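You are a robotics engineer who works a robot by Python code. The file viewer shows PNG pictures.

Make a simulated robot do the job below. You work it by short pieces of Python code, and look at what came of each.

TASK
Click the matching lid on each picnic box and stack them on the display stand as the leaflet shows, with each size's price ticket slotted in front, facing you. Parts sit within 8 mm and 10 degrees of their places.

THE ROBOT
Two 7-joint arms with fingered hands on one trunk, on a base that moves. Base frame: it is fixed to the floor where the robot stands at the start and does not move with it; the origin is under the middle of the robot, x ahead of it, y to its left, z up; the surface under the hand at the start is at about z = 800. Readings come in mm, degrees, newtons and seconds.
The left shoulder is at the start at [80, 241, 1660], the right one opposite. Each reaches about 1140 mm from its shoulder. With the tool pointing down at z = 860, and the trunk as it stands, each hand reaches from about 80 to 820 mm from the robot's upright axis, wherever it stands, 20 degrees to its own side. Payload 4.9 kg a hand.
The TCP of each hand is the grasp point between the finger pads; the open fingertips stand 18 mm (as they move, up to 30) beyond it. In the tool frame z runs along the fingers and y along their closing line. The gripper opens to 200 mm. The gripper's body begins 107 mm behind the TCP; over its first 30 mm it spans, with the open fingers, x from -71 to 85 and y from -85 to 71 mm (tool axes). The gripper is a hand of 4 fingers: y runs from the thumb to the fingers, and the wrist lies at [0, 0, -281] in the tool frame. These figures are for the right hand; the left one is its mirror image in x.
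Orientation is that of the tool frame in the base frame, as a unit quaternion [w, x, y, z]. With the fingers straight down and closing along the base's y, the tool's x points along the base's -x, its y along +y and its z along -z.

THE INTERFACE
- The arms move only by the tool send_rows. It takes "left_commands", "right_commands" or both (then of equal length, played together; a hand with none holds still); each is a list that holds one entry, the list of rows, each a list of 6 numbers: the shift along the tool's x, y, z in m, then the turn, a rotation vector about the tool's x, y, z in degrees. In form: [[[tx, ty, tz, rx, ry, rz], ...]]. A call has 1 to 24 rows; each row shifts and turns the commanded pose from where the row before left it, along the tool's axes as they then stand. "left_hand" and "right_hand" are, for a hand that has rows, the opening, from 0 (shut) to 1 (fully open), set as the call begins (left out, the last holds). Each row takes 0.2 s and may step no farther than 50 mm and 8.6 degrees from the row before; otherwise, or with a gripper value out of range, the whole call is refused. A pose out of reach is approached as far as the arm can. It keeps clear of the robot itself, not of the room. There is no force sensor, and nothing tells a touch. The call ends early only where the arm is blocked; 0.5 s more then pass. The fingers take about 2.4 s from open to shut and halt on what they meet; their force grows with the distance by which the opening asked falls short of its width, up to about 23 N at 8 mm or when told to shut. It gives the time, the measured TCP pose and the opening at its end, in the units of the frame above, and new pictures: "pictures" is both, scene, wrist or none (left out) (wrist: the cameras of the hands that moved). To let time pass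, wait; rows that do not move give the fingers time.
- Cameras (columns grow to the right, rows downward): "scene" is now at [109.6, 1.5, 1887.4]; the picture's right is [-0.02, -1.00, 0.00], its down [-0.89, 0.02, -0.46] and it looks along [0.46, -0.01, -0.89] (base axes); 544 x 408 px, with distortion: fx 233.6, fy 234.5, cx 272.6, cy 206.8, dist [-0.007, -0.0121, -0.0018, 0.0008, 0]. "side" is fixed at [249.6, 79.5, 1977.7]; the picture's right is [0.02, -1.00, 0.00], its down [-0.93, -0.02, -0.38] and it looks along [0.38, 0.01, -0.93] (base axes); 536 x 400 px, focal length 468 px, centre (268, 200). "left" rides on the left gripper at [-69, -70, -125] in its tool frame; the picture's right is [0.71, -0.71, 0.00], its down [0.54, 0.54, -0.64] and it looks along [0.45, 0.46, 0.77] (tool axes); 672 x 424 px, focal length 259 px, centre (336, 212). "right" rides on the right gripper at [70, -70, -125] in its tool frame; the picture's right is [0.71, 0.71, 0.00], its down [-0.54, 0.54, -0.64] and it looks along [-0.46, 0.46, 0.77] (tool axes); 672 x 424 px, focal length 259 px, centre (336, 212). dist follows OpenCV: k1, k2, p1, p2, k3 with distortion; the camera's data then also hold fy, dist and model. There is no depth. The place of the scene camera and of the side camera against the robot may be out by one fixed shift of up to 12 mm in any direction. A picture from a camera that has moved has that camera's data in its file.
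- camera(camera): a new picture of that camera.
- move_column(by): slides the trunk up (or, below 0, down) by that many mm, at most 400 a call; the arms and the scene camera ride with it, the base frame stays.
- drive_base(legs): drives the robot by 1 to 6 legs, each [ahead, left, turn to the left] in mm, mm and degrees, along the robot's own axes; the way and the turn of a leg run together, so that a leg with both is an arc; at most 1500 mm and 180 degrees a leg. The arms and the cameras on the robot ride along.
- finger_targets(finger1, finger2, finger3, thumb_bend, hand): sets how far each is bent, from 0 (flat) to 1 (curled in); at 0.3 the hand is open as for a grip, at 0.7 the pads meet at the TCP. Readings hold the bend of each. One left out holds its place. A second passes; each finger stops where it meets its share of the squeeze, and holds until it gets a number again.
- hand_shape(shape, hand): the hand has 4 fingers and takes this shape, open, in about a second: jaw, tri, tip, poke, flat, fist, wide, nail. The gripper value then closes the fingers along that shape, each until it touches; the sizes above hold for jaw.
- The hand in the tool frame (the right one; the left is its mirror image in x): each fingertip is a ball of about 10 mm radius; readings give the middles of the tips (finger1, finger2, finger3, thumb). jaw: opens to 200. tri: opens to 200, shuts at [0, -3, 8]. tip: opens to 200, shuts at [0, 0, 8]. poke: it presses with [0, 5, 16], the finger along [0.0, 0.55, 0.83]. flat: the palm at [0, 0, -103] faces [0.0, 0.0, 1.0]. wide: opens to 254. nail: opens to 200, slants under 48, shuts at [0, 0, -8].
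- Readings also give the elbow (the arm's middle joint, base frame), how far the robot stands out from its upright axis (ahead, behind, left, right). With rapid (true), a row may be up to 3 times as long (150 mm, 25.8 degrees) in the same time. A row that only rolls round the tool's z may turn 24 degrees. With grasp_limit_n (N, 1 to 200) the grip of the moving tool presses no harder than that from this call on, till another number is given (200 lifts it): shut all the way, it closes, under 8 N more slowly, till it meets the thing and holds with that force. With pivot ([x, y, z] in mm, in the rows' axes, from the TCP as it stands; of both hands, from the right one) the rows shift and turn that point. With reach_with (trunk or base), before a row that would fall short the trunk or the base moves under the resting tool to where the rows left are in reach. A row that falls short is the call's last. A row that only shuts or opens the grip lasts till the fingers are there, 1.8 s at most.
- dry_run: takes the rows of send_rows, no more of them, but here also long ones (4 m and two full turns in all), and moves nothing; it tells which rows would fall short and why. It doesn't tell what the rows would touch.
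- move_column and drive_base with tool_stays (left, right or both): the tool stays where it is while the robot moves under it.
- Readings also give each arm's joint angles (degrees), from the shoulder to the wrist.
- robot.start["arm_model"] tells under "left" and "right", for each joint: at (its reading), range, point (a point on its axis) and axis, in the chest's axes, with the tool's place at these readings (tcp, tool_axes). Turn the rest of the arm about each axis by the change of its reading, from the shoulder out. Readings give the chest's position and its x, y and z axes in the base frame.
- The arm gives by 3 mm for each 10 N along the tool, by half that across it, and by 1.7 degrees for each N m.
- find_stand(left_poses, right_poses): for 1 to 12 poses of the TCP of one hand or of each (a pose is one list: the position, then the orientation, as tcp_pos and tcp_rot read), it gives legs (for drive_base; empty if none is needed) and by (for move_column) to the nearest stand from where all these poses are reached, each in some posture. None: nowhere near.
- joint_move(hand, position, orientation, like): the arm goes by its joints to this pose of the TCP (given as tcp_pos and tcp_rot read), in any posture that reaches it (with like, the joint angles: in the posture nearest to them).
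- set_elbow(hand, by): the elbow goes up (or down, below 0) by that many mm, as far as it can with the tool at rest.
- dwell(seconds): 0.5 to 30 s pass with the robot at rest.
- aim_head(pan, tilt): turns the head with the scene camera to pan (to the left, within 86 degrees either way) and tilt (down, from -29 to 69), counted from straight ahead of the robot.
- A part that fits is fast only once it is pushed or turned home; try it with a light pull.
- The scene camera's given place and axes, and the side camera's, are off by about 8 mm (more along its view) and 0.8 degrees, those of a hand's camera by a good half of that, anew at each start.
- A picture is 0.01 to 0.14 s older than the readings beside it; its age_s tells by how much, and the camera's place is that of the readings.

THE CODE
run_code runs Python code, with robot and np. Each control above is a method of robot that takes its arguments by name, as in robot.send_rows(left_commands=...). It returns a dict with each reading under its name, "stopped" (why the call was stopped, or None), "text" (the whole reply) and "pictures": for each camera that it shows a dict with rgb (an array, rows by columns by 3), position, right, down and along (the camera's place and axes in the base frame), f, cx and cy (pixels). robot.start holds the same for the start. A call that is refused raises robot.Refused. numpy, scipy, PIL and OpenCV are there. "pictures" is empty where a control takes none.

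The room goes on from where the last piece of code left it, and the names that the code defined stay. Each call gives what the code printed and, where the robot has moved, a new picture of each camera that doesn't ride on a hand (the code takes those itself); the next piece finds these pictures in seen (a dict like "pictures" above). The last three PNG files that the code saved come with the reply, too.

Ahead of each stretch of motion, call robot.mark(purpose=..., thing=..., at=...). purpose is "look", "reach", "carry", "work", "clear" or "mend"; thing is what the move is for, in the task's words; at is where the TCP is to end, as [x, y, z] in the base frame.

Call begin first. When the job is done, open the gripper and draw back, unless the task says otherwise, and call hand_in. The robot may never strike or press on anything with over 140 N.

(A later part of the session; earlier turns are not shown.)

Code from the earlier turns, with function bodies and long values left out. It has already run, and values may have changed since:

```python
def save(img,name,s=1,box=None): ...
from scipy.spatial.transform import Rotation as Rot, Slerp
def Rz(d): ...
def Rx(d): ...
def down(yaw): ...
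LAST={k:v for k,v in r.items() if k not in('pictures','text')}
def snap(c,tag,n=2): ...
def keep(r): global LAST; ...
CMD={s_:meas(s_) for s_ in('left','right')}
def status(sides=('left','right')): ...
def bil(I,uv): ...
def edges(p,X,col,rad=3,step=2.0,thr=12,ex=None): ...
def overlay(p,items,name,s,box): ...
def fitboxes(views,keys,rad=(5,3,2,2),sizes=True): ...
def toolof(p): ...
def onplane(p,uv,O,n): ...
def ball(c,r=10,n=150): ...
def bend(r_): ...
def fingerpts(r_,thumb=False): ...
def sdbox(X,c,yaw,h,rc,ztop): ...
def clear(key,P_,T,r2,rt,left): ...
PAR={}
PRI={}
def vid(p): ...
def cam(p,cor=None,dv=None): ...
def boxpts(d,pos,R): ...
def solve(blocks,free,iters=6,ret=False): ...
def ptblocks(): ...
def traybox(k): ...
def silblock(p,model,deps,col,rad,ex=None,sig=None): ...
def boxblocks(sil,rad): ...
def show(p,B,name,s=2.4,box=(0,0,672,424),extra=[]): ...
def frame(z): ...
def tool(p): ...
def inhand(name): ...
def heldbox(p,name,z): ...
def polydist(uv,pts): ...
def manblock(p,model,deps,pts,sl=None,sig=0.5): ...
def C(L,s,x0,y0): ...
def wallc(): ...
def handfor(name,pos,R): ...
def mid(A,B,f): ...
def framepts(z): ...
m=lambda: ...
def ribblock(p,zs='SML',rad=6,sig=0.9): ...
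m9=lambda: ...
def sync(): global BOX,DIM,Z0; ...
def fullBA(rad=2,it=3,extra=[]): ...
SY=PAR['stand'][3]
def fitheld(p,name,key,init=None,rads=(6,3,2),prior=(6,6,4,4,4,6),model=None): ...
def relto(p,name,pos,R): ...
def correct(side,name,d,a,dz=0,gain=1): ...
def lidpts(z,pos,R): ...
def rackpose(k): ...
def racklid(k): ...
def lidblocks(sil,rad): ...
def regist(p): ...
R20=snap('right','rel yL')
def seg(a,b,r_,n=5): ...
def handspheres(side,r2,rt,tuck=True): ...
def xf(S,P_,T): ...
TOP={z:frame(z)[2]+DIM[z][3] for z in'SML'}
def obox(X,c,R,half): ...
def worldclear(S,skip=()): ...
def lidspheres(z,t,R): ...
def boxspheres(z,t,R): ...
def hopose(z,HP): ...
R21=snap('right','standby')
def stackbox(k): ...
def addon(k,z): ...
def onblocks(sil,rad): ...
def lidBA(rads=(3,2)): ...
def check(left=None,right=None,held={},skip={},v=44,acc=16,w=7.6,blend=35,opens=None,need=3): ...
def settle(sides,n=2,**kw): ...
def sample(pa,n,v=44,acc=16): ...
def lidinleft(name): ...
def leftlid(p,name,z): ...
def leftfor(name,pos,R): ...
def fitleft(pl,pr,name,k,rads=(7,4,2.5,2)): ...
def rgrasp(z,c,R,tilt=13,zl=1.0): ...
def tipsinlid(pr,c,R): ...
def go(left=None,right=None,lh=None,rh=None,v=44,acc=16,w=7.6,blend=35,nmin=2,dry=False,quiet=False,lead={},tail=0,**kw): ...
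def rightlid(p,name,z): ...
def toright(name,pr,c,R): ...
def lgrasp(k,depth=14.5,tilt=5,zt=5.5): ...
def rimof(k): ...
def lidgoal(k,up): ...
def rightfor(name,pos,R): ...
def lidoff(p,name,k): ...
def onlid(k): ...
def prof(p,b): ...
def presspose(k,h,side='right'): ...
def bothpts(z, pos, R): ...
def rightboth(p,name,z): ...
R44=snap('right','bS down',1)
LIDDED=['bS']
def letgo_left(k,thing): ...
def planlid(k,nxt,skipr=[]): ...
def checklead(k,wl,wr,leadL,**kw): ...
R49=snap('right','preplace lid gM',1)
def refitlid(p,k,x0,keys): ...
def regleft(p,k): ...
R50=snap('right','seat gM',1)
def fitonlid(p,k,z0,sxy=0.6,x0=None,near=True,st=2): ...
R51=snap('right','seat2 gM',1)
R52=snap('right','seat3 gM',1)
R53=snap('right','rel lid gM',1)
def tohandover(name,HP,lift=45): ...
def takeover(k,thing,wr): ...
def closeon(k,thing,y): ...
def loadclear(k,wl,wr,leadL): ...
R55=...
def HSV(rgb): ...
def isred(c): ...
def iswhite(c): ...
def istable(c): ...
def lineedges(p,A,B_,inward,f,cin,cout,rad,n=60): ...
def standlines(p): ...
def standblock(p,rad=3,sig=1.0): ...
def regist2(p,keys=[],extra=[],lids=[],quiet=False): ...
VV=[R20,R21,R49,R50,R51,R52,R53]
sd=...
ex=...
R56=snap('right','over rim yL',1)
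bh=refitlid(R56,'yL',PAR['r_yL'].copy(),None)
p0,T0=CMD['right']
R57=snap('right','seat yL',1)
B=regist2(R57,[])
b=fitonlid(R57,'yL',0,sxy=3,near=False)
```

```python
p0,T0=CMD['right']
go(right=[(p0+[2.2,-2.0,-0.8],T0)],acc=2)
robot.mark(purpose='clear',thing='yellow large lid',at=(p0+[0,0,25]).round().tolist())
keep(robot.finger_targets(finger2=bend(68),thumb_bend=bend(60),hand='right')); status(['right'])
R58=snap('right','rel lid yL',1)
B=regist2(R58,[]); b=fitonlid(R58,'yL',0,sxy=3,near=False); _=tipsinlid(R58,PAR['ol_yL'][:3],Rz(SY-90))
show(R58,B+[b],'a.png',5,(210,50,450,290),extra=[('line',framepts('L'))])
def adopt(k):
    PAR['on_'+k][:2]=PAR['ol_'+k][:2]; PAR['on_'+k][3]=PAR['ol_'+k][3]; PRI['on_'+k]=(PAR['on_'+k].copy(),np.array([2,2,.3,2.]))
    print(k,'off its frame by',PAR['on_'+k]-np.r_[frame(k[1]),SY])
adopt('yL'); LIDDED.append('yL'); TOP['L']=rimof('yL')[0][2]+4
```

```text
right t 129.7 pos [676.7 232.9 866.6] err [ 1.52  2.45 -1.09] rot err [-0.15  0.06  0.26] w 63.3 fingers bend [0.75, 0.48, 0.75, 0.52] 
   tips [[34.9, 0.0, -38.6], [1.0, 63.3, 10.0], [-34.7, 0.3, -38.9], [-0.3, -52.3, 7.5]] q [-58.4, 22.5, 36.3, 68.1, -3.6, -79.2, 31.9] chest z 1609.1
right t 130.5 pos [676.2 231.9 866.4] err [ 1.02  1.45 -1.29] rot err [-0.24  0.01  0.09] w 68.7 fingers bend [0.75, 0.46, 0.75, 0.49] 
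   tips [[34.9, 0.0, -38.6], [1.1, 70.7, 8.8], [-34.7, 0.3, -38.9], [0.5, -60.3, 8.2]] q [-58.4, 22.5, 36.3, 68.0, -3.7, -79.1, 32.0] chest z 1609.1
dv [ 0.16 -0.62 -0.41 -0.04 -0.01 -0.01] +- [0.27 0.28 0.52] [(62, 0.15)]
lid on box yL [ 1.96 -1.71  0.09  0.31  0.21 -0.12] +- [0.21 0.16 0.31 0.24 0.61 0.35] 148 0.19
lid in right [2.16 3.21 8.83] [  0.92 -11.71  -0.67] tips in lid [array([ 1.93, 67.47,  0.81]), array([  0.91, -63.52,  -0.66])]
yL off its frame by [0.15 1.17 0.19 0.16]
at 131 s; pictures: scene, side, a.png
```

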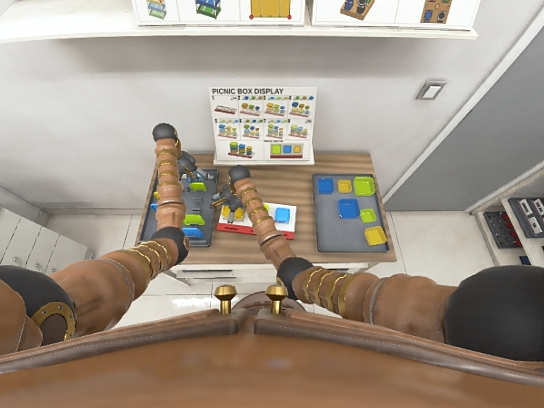

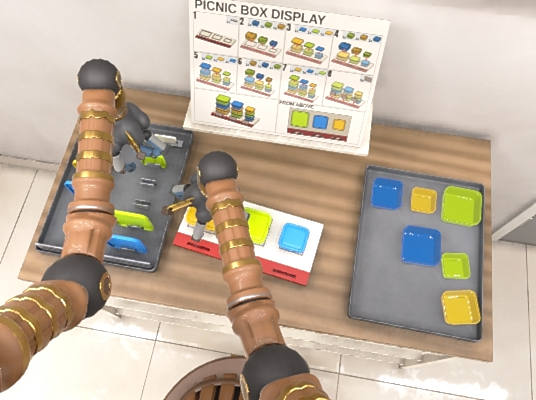

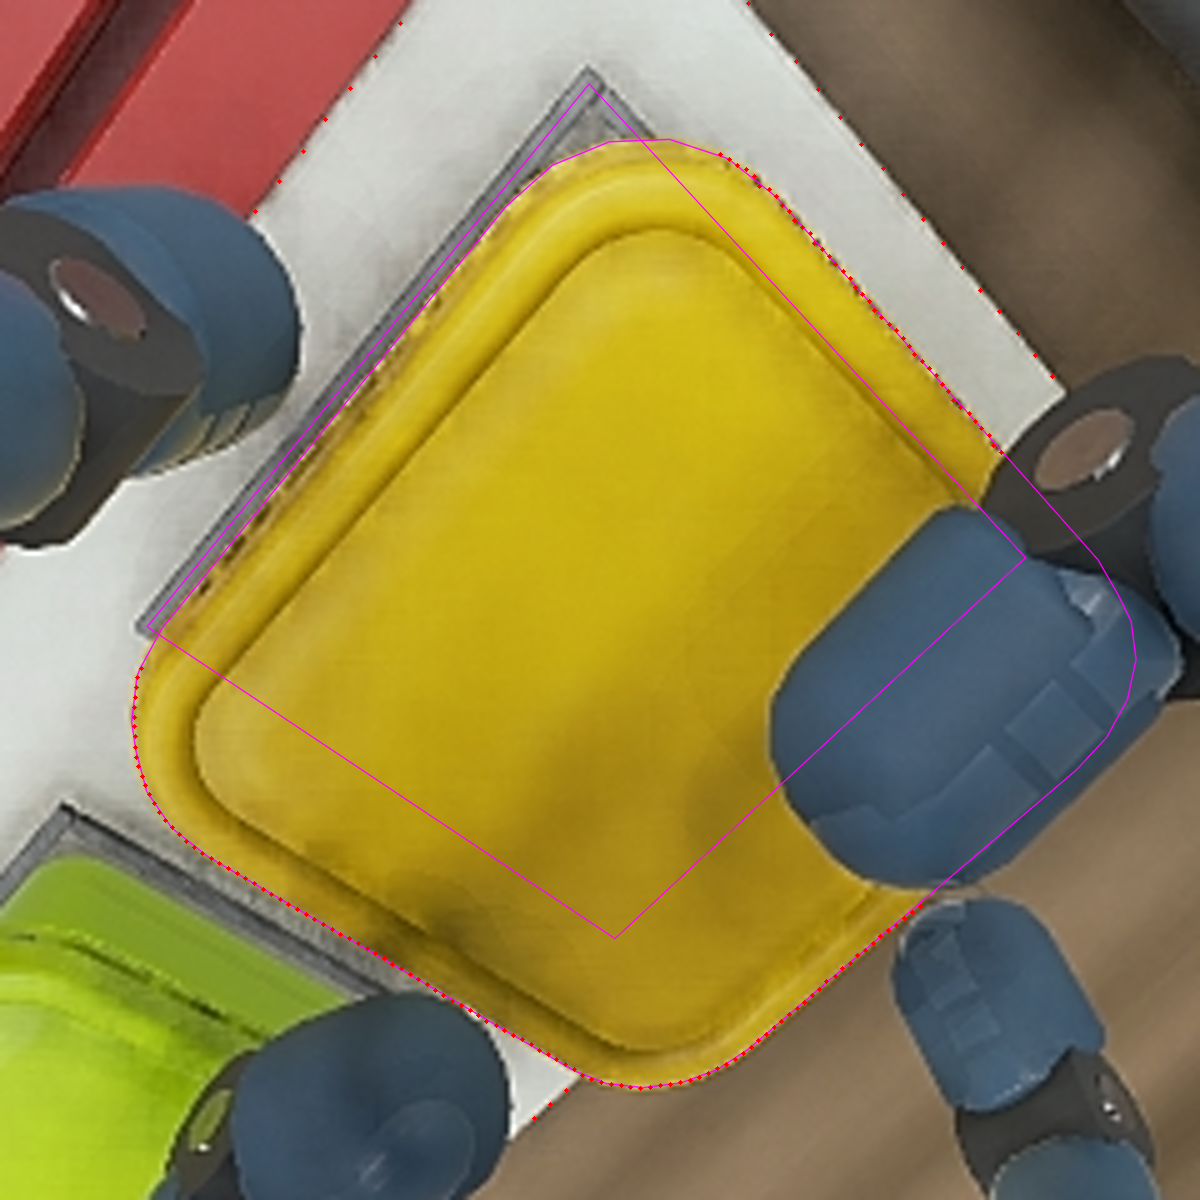

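```python
c,yaw=rimof('yL'); p0,T0=CMD['right']; Pp=c+[0,0,28]; Tp=down(yaw)
wr=[(p0+[0,0,14],mid(T0,Tp,0.4)),(Pp,Tp)]
if check(right=wr,skip={'right':['L']},blend=4,v=20,acc=10,need=15):
    robot.mark(purpose='work',thing='yellow large lid (press home)',at=(Pp-[0,0,16]).round().tolist())
    go(right=wr,blend=4,v=20,acc=10)
    keep(robot.finger_targets(finger2=bend(33),thumb_bend=bend(33),hand='right')); status(['right'])
    R59=snap('right','over lid yL',1); B=regist2(R59,[],lids=['yL']); _=tipsinlid(R59,c,Rz(yaw-90)); print('tool-cmd',tool(R59)[0]-CMD['right'][0])
    show(R59,B,'a.png',2)
```

```text
3 rows {'right': (20.7, 'stackM', 0.5), 'hands': (55.1, '((72), (79))', 3)}
right t 131.6 pos [682.3 234.5 885. ] err [ 0.51  0.78 -0.06] rot err [ 0.14 -0.18  0.22] w 68.4 fingers bend [0.75, 0.46, 0.75, 0.5] 
   tips [[34.9, 0.0, -38.6], [0.0, 70.1, 8.4], [-34.7, 0.3, -38.9], [-0.3, -59.7, 7.9]] q [-56.4, 29.1, 32.4, 60.8, -15.1, -85.6, 35.7] chest z 1609.7
right t 132.9 pos [682.1 234.7 884.7] err [ 0.31  0.98 -0.36] rot err [ 0.14 -0.18  0.22] w 51.0 fingers bend [0.75, 0.59, 0.75, 0.61] 
   tips [[34.9, 0.0, -38.6], [-0.7, 37.6, 9.6], [-34.7, 0.3, -38.9], [0.5, -32.9, 6.3]] q [-56.4, 29.2, 32.4, 60.7, -15.1, -85.5, 35.7] chest z 1609.7
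dv [ 0.08 -0.55  0.33 -0.04  0.01  0.01] +- [0.21 0.19 0.22] [(45, 0.08), (168, 0.01)]
lid in right [-0.81 -0.94 26.9 ] [ 0.26 -0.17  0.14] tips in lid [array([-0.15, 38.46, 17.47]), array([ -1.17, -32.05,  20.46])]
tool-cmd [ 1.    0.46 -1.09]
at 133 s; pictures: scene, side, a.png
```

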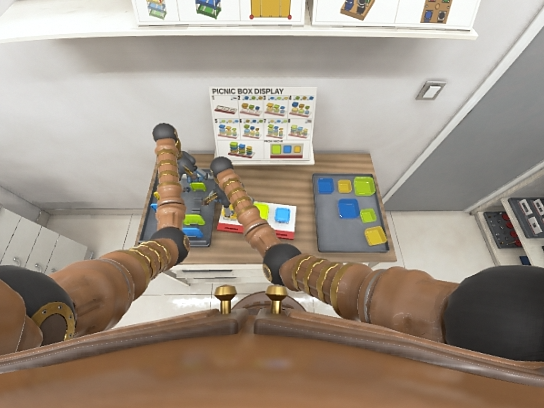

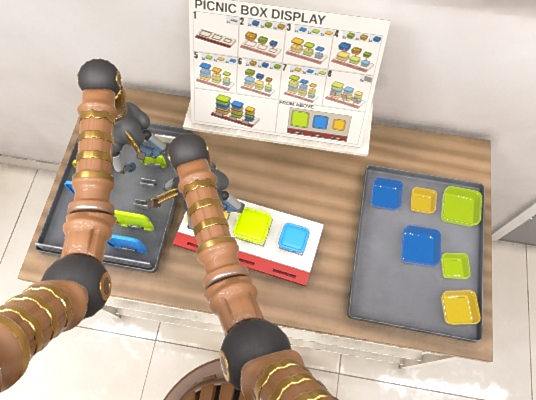

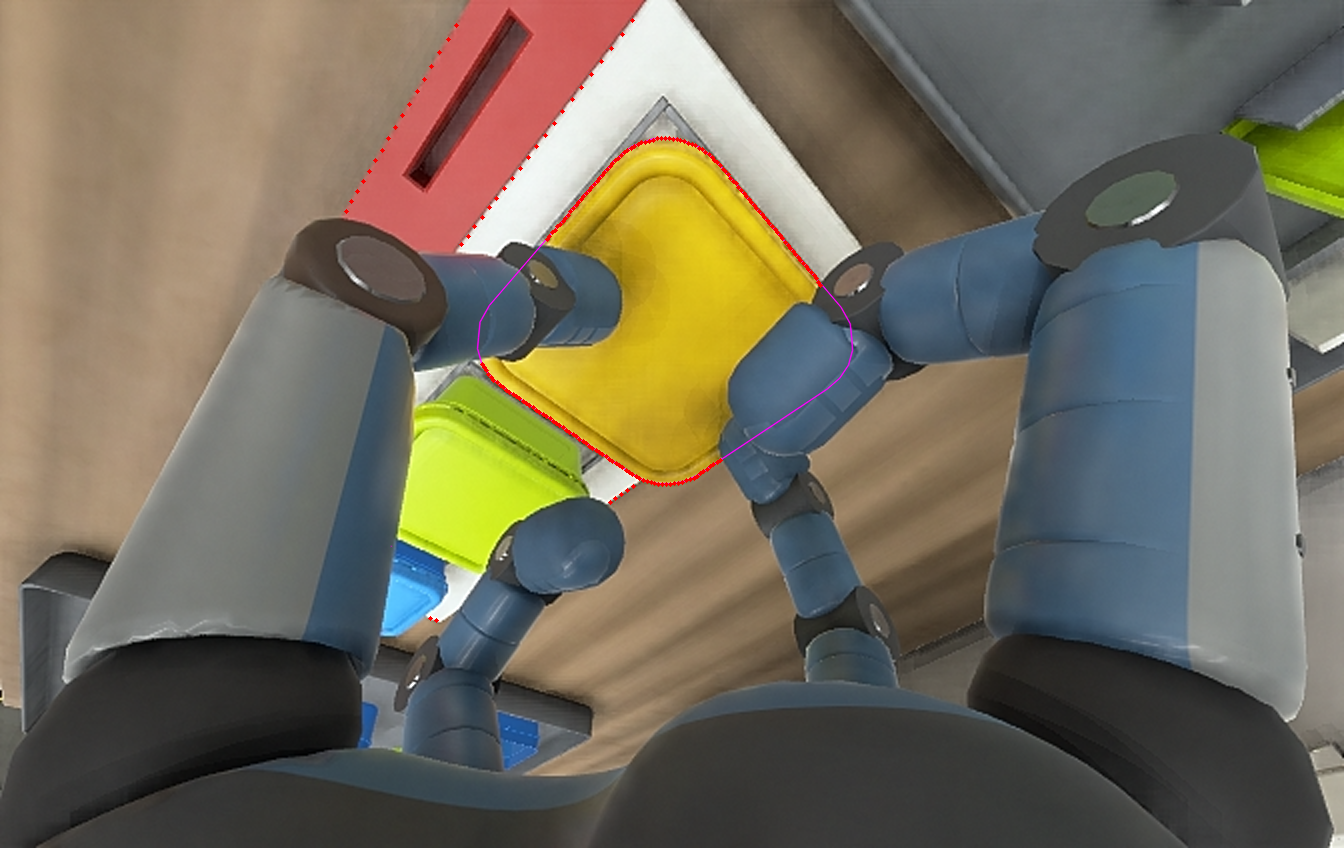

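```python
def presspose(k,h,tips=None,side='right'):
    c,yaw=rimof(k); f2,th=[np.array(x,float) for x in (tips or [LAST[side+'_fingertips'][i] for i in(1,3)])]
    d=f2-th; T=down(yaw)@Rx(-np.degrees(np.arctan2(d[2],d[1]))); m_=(f2+th)/2; m_[0]=0
    return c+[0,0,14-h]-T@m_,T
tp=[(0,34,8.3),(0,-32,6.3)]
Pa,Ta=presspose('yL',0,tp); Pb,Tb=presspose('yL',13.5,tp); off=np.array([-0.6,-0.5,0])
go(right=[(Pa+off,Ta),(Pb+off,Tb)],v=8,acc=5,blend=2,tail=1)
R60=snap('right','pressing yL',1); B=regist2(R60,[]); b=fitonlid(R60,'yL',0,sxy=2,near=False); _=tipsinlid(R60,rimof('yL')[0],Rz(SY-90)); print('tool-cmd',tool(R60)[0]-CMD['right'][0])
show(R60,B+[b],'a.png',2)
```

```text
right t 134.4 pos [683.6 234.6 873.9] err [3.57 1.02 9.07] rot err [-0.11 -1.36 -0.12] w 42.1 fingers bend [0.75, 0.64, 0.75, 0.6] 
   tips [[34.9, 0.0, -38.6], [2.2, 28.6, 3.1], [-34.7, 0.3, -38.9], [0.1, -25.0, -1.7]] q [-57.9, 28.4, 33.6, 60.4, -17.0, -82.0, 36.7] chest z 1609.0
dv [ 0.82 -0.28 -0.26 -0.02 -0.05  0.03] +- [0.31 0.57 0.5 ] [(43, 0.09)]
lid on box yL [-0.73  0.39  0.17  0.23  0.55 -0.25] +- [0.14 0.17 0.67 0.17 0.69 0.28] 174 0.03
lid in right [-1.55 -4.54 15.91] [ 3.19 -0.28  0.02] tips in lid [array([-3.7 , 32.38, 14.65]), array([ -1.56, -21.41,  16.45])]
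tool-cmd [5.69 0.48 8.38]
at 134 s; pictures: scene, side, a.png
```

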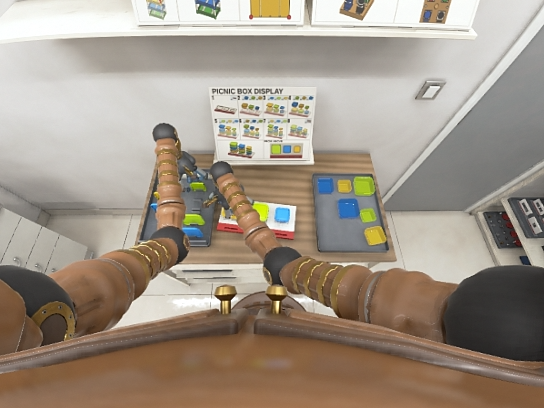

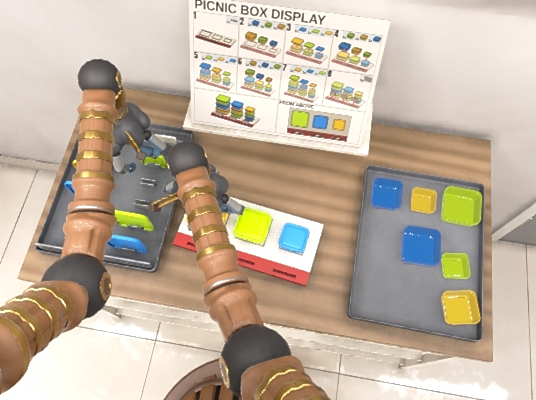

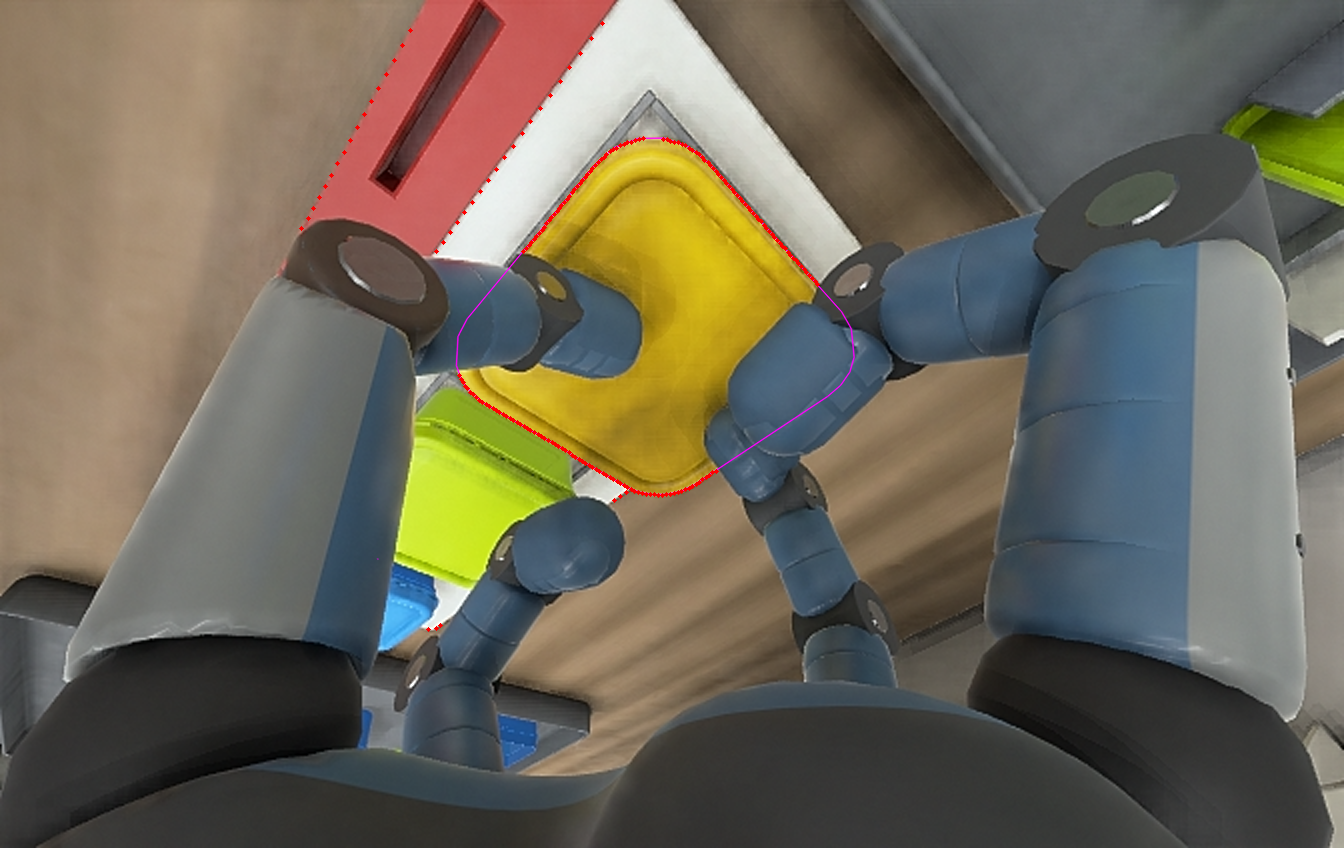

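```python
Pu,Tu=presspose('yL',-12,tp); Pm,Tm=presspose('gM',-5,tp)
wr=[(Pu+off,Tu),(Pm+[0,0,10]+off,Tm),(Pm+off,Tm)]
robot.mark(purpose='work',thing='green middle lid (press home)',at=(Pm-[0,0,14]).round().tolist())
go(right=wr,blend=8,acc=12)
R61=snap('right','over lid gM',1); B=regist2(R61,[]); b=fitonlid(R61,'gM',0,sxy=2,near=False); b2=fitonlid(R61,'yL',0,sxy=2); _=tipsinlid(R61,rimof('gM')[0],Rz(SY-90)); e=tool(R61)[0]-CMD['right'][0]; print('tool-cmd',e)
show(R61,B+[b,b2],'a.png',2)
```

```text
right t 136.3 pos [641.8 117.6 880. ] err [ 1.12 -0.67  0.8 ] rot err [-0.09 -0.05  0.19] w 45.2 fingers bend [0.75, 0.6, 0.75, 0.61] 
   tips [[34.9, 0.0, -38.6], [0.4, 35.2, 8.0], [-34.7, 0.3, -38.9], [-0.6, -28.2, 1.7]] q [-57.0, 15.4, 35.1, 79.5, -9.6, -90.4, 29.2] chest z 1609.2
dv [ 0.97 -0.3  -0.7  -0.   -0.06  0.03] +- [0.31 0.58 0.45] [(47, 0.13)]
lid on box gM [ 0.64  1.38  0.04  0.1  -0.54  0.27] +- [0.2  0.23 0.82 0.23 0.97 0.49] 143 0.03
lid on box yL [-0.44 -4.49  0.37 -0.36 -0.24 -0.3 ] +- [0.6  0.23 1.69 0.31 1.57 1.24] 70 0.14
lid in right [ 1.17 -2.3  25.64] [ 1.82 -0.13  0.82] tips in lid [array([ 0.28, 36.93, 18.82]), array([  2.2 , -26.62,  23.1 ])]
tool-cmd [ 2.86 -1.43 -0.57]
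at 136 s; pictures: scene, side, a.png
```

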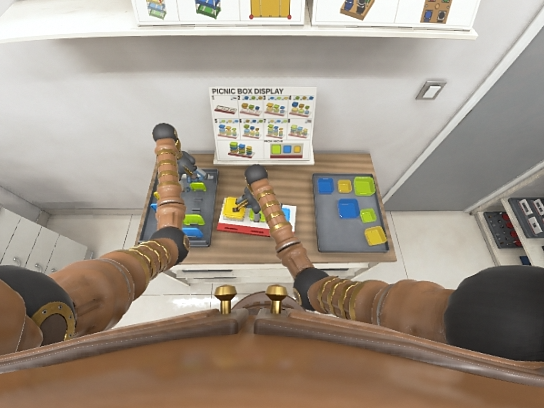

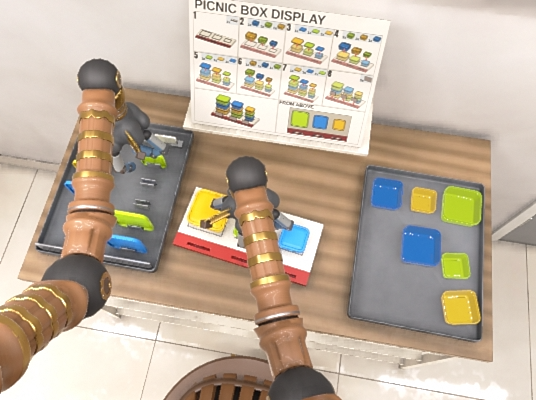

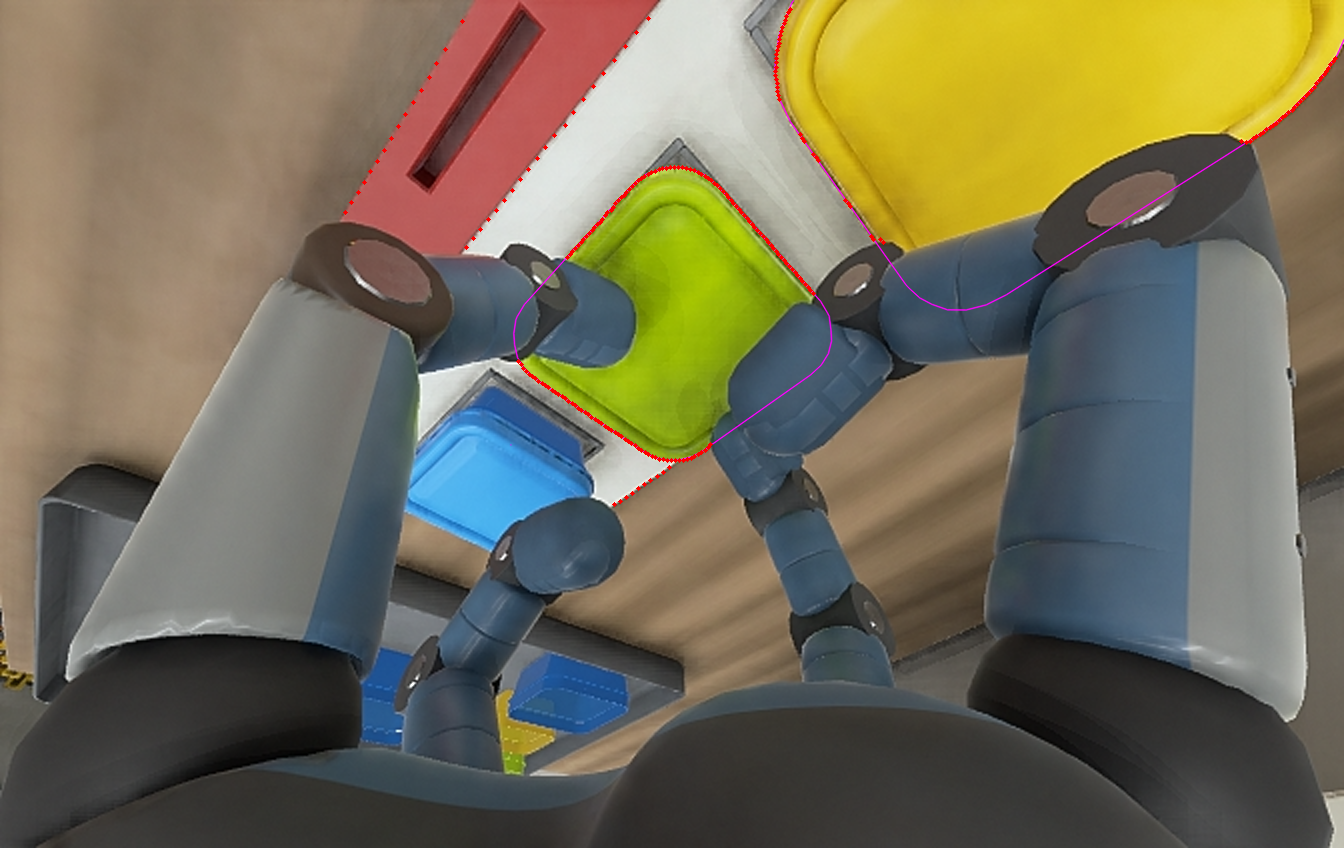

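```python
S61=snap('side','after L',6)
overlay(S61,[('hull',onlid('yL')),('hull',lidpts('L',rimof('yL')[0],Rz(SY))),('line',framepts('L'))],'b.png',14,(178,183,240,243))
overlay(R61,[('hull',onlid('yL')),('hull',lidpts('L',rimof('yL')[0],Rz(SY))),('line',framepts('L')),('line',framepts('M')),('line',framepts('S')),('hull',bothpts('S',rimof('bS')[0],Rz(SY)))],'a.png',4.5,(190,0,480,290))
overlay(R60,[('hull',lidpts('L',rimof('yL')[0],Rz(SY))),('line',framepts('L'))],'c.png',5,(210,30,450,270))
```

```text
at 136 s; pictures: b.png, a.png, c.png
```

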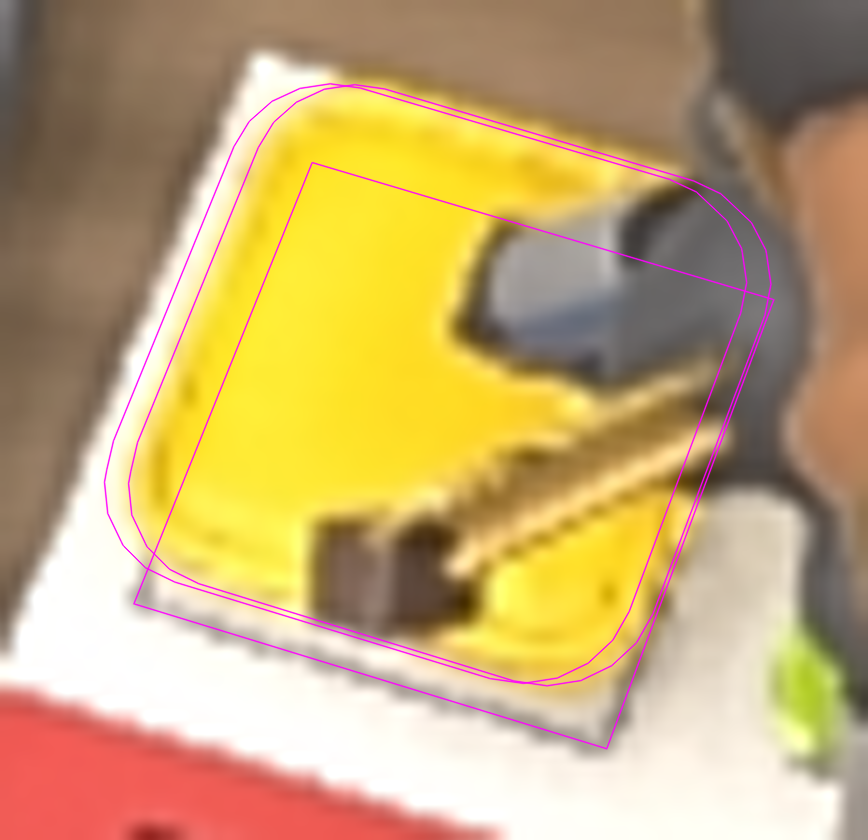

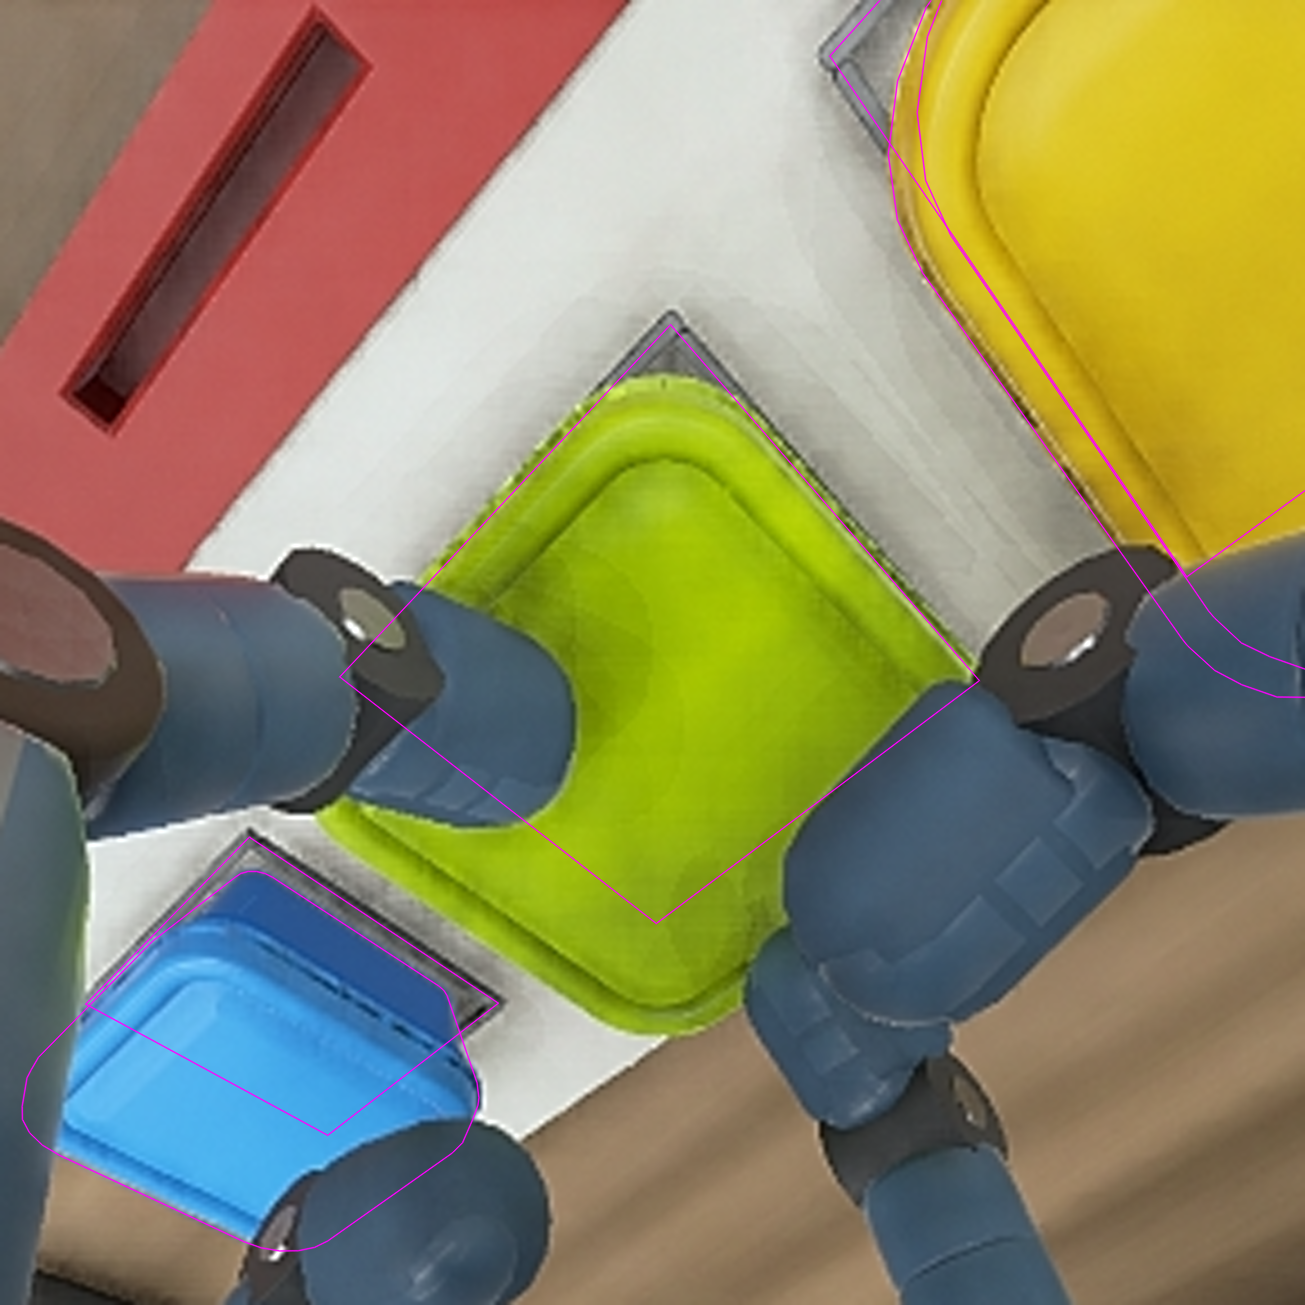

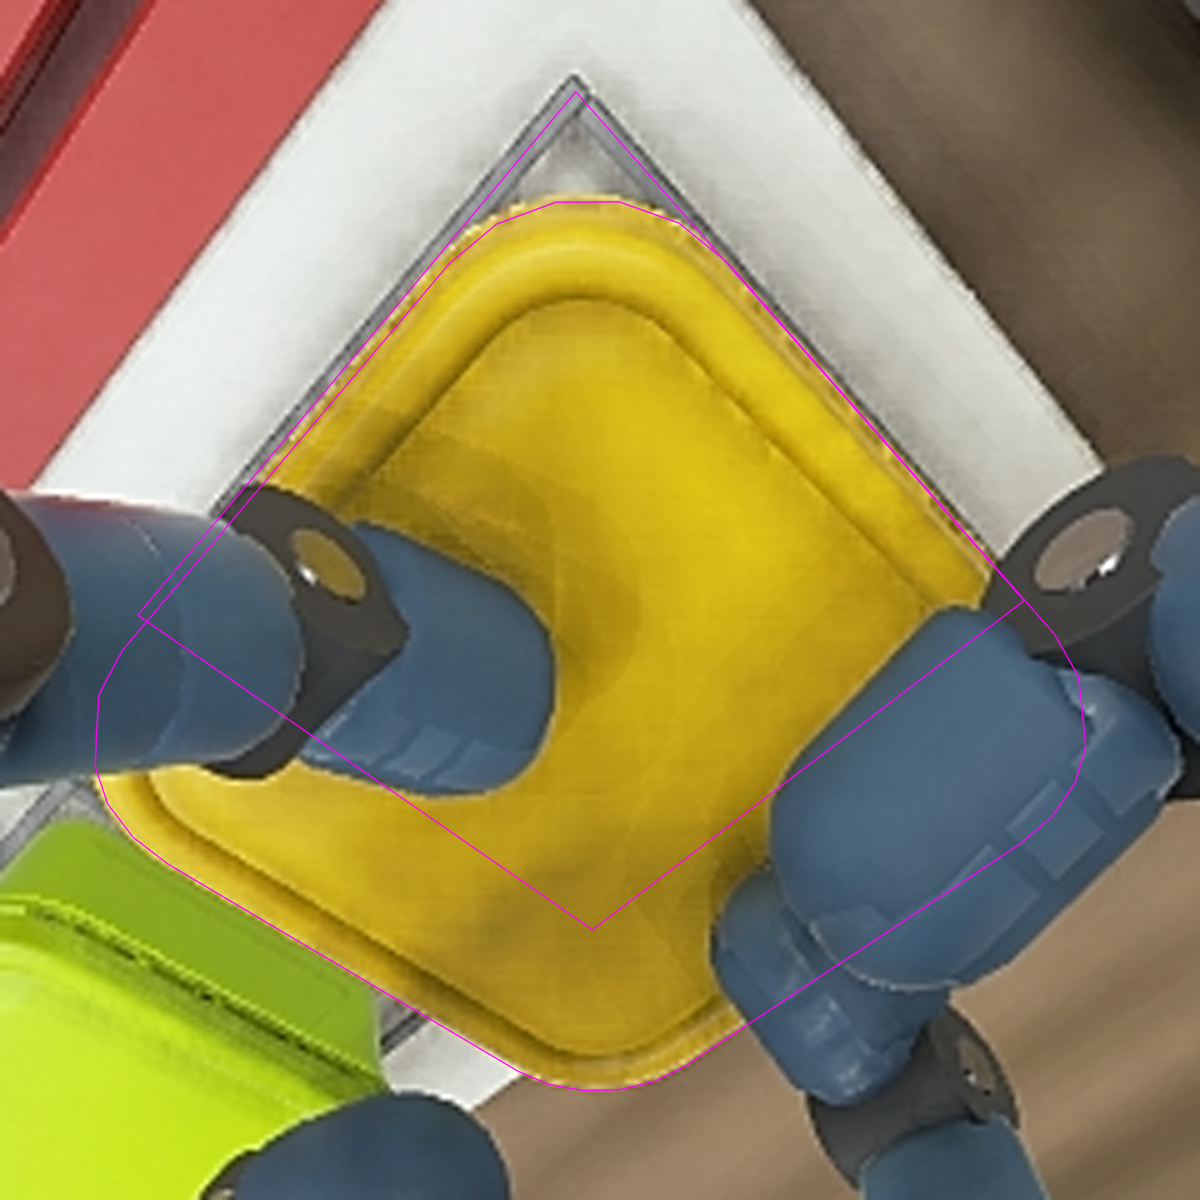

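```python
adopt('yL')
off=np.array([-2.0,1.5,0])
Pa,Ta=presspose('gM',0); Pb,Tb=presspose('gM',10.5)
go(right=[(Pa+off,Ta),(Pb+off,Tb)],v=8,acc=5,blend=2,tail=1)
R62=snap('right','pressing gM',1); B=regist2(R62,[],lids=['yL']); b=fitonlid(R62,'gM',0,sxy=2,near=False); print('tool-cmd',tool(R62)[0]-CMD['right'][0])
c,yaw=rimof('gM'); Pp=c+[-1,0.5,27]
robot.mark(purpose='work',thing='green middle lid (light pull)',at=(Pp-[0,0,18]).round().tolist())
go(right=[(Pb+off+[0,0,15],Tb),(Pp,down(yaw))],v=10,acc=7,blend=0)
keep(robot.finger_targets(finger2=bend(57),thumb_bend=bend(57),hand='right')); status(['right'])
R63=snap('right','after press gM',1); B=regist2(R63,[],lids=['yL']); b=fitonlid(R63,'gM',0,sxy=2,near=False); adopt('gM'); _=tipsinlid(R63,PAR['ol_gM'][:3],Rz(SY-90)); print('tool-cmd',tool(R63)[0]-CMD['right'][0])
show(R63,B+[b],'a.png',2)
```

```text
yL off its frame by [-0.29 -3.32  0.19 -0.19]
right t 137.8 pos [641.2 120.8 870.6] err [ 4.54 -0.25  9.69] rot err [-0.23 -1.66 -0.23] w 41.9 fingers bend [0.75, 0.63, 0.75, 0.6] 
   tips [[34.9, 0.0, -38.6], [1.4, 31.1, 6.6], [-34.7, 0.3, -38.9], [0.1, -26.8, -1.0]] q [-59.3, 12.5, 33.8, 81.0, -10.8, -85.1, 33.1] chest z 1609.1
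dv [ 1.21 -0.18 -1.04  0.   -0.06  0.06] +- [0.17 0.19 0.22] [(40, 0.12), (99, 0.18)]
lid on box gM [ 0.18  2.2   0.31  0.66 -0.09 -0.19] +- [0.32 0.29 0.76 0.34 0.85 0.49] 108 0.18
tool-cmd [ 6.96 -0.23  8.33]
right t 138.9 pos [642.  119.5 879.2] err [ 0.54  0.57 -0.73] rot err [ 0.07 -0.09  0.1 ] w 43.8 fingers bend [0.75, 0.59, 0.75, 0.61] 
   tips [[34.9, 0.0, -38.6], [0.6, 35.9, 8.4], [-34.7, 0.3, -38.9], [-0.2, -26.3, 1.5]] q [-57.7, 16.9, 37.3, 77.8, -10.2, -91.0, 28.0] chest z 1610.7
right t 140.3 pos [641.6 119.6 879. ] err [ 0.14  0.67 -0.93] rot err [-0.09 -0.07  0.1 ] w 65.2 fingers bend [0.75, 0.51, 0.75, 0.51] 
   tips [[34.9, 0.0, -38.6], [-0.6, 57.5, 7.8], [-34.7, 0.3, -38.9], [0.1, -54.3, 7.3]] q [-57.6, 17.0, 37.3, 77.7, -10.3, -91.0, 28.0] chest z 1610.7
dv [ 0.96  0.09 -1.09 -0.03 -0.03  0.09] +- [0.2  0.19 0.2 ] [(52, 0.23), (97, 0.2)]
lid on box gM [ 2.76 -0.3   0.83  0.84  0.16 -0.64] +- [0.47 0.29 0.76 0.45 0.91 0.72] 105 0.04
gM off its frame by [-0.77  1.36 -0.3   1.51]
lid in right [-1.42  2.18 23.31] [0.12 0.07 0.82] tips in lid [array([-1.64, 55.27, 15.62]), array([ -0.73, -56.53,  15.89])]
tool-cmd [ 2.03  1.22 -2.87]
at 140 s; pictures: scene, side, a.png
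```

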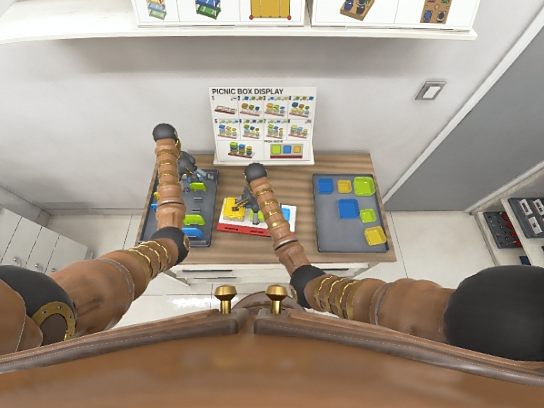

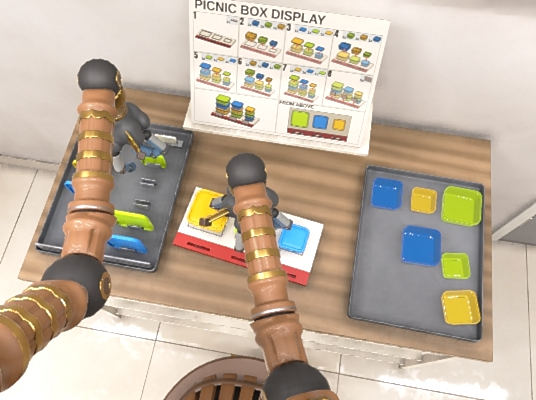

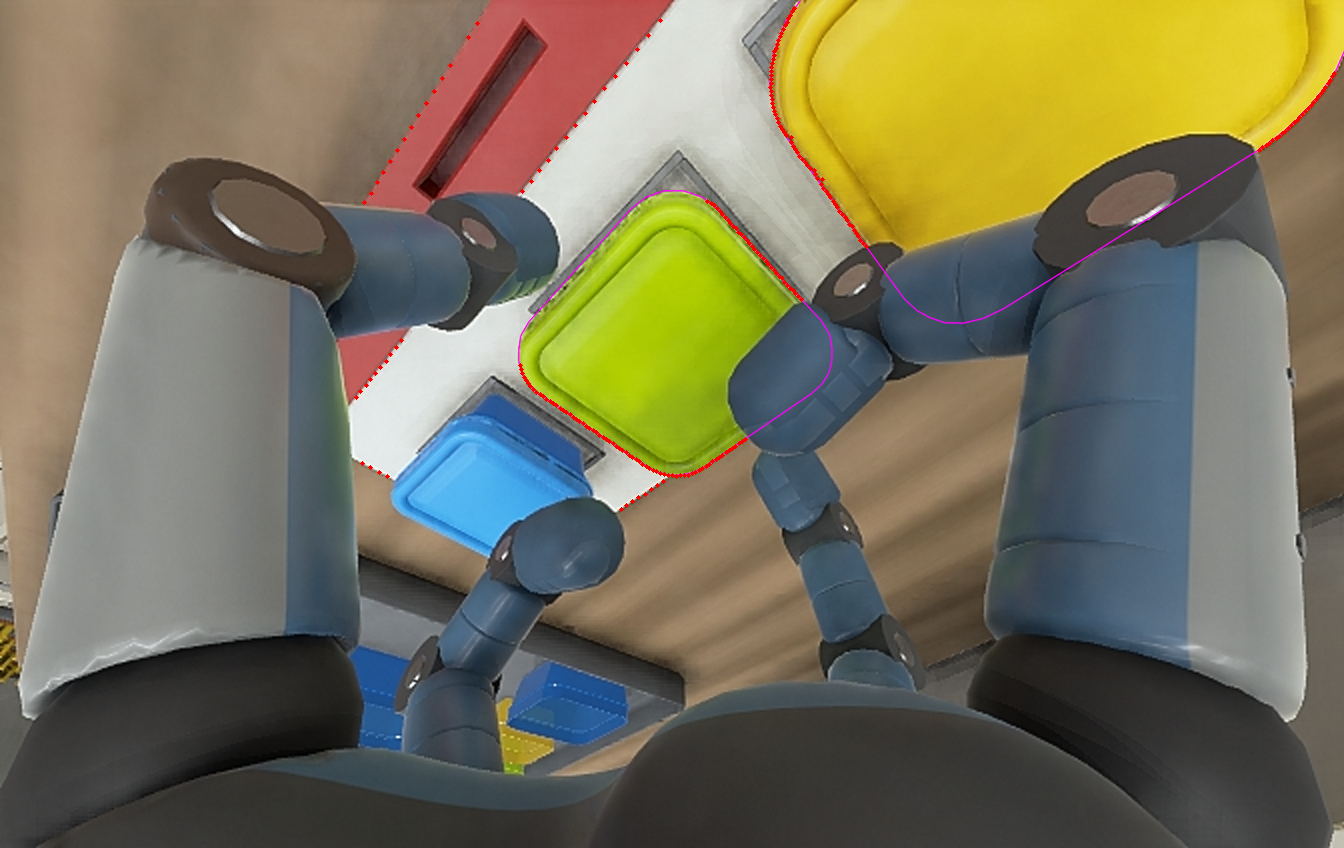

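```python
p0,T0=CMD['right']; Pq=p0+Rz(SY)@[0.5,-1,0]+[0,0,-14.0]
go(right=[(Pq,T0)],v=12,acc=7)
keep(robot.finger_targets(finger2=bend(43.5),thumb_bend=bend(49),hand='right')); status(['right'])
R64=snap('right','pinched gM',1)
B=regist2(R64,[],lids=['yL']); b=fitonlid(R64,'gM',0,sxy=1.5); _=tipsinlid(R64,PAR['ol_gM'][:3],Rz(SY-90))
f2,th=LAST['right_fingertips'][1],LAST['right_fingertips'][3]
if abs((f2[1]-th[1])/2-50.2)<1.2:
    go(right=[(Pq+[0,0,16],T0)],v=12,acc=7)
    R65=snap('right','pull gM',1)
    B=regist2(R65,[],lids=['yL']); b=fitonlid(R65,'gM',14,sxy=2.5); _=tipsinlid(R65,PAR['ol_gM'][:3],Rz(SY-90))
    x=PAR['ol_gM']; Rl=Rot.from_rotvec(np.radians([x[4],x[5],0])).as_matrix()@Rz(x[3]-90); toright('r_gM',R65,x[:3],Rl)
    overlay(R65,[('hull',stackbox('gM')),('hull',rightboth(R65,'r_gM','M'))],'a.png',5,(200,50,450,290)); save(R65['rgb'],'b.png',5,(200,50,450,290))
```

```text
right t 141.3 pos [644.3 119.4 864.9] err [ 2.66  1.57 -1.03] rot err [-0.07  0.09  0.1 ] w 66.3 fingers bend [0.75, 0.51, 0.75, 0.51] 
   tips [[34.9, 0.0, -38.6], [-0.6, 57.5, 7.8], [-34.7, 0.3, -38.9], [0.2, -56.2, 7.9]] q [-56.9, 17.4, 37.2, 75.2, -10.5, -89.0, 27.9] chest z 1610.7
right t 142.5 pos [644.  119.4 865.2] err [ 2.36  1.57 -0.73] rot err [-0.07  0.09  0.1 ] w 62.4 fingers bend [0.75, 0.54, 0.75, 0.54] 
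   tips [[34.9, 0.0, -38.6], [-0.3, 50.2, 8.6], [-34.7, 0.3, -38.9], [0.2, -50.3, 9.1]] q [-56.9, 17.4, 37.2, 75.2, -10.5, -89.0, 27.8] chest z 1610.6
dv [ 1.07  0.24  0.57  0.03 -0.11  0.04] +- [0.19 0.19 0.23] [(38, 0.23), (87, 0.13)]
lid on box gM [-2.25  0.38  0.28 -0.86  0.01  0.26] +- [0.09 0.18 0.45 0.18 0.53 0.29] 168 0.21
lid in right [-1.91 -2.16 11.77] [ 0.18 -0.05  0.78] tips in lid [array([-2.32, 52.32,  3.34]), array([ -1.46, -48.17,   2.52])]
right t 143.5 pos [642.4 119.6 881.4] err [ 0.76  1.77 -0.53] rot err [ 0.07 -0.09  0.1 ] w 61.8 fingers bend [0.75, 0.53, 0.75, 0.54] 
   tips [[34.9, 0.0, -38.6], [-0.3, 50.2, 8.6], [-34.7, 0.3, -38.9], [0.2, -49.6, 7.7]] q [-57.2, 17.1, 36.9, 77.8, -10.2, -91.3, 27.9] chest z 1610.6
dv [ 0.85  0.4   0.8   0.01 -0.07  0.05] +- [0.2  0.2  0.19] [(43, 0.22), (8, 0.44), (106, 0.2)]
lid on box gM [-2.07 -0.27 16.08 -0.79 -0.03  0.27] +- [0.1  0.18 0.44 0.18 0.51 0.28] 168 0.22
lid in right [-2.1  -1.57 12.41] [ 0.3  -0.02  0.81] tips in lid [array([-2.53, 51.71,  4.08]), array([ -1.62, -48.09,   4.46])]
at 144 s; pictures: scene, side, a.png, b.png
```

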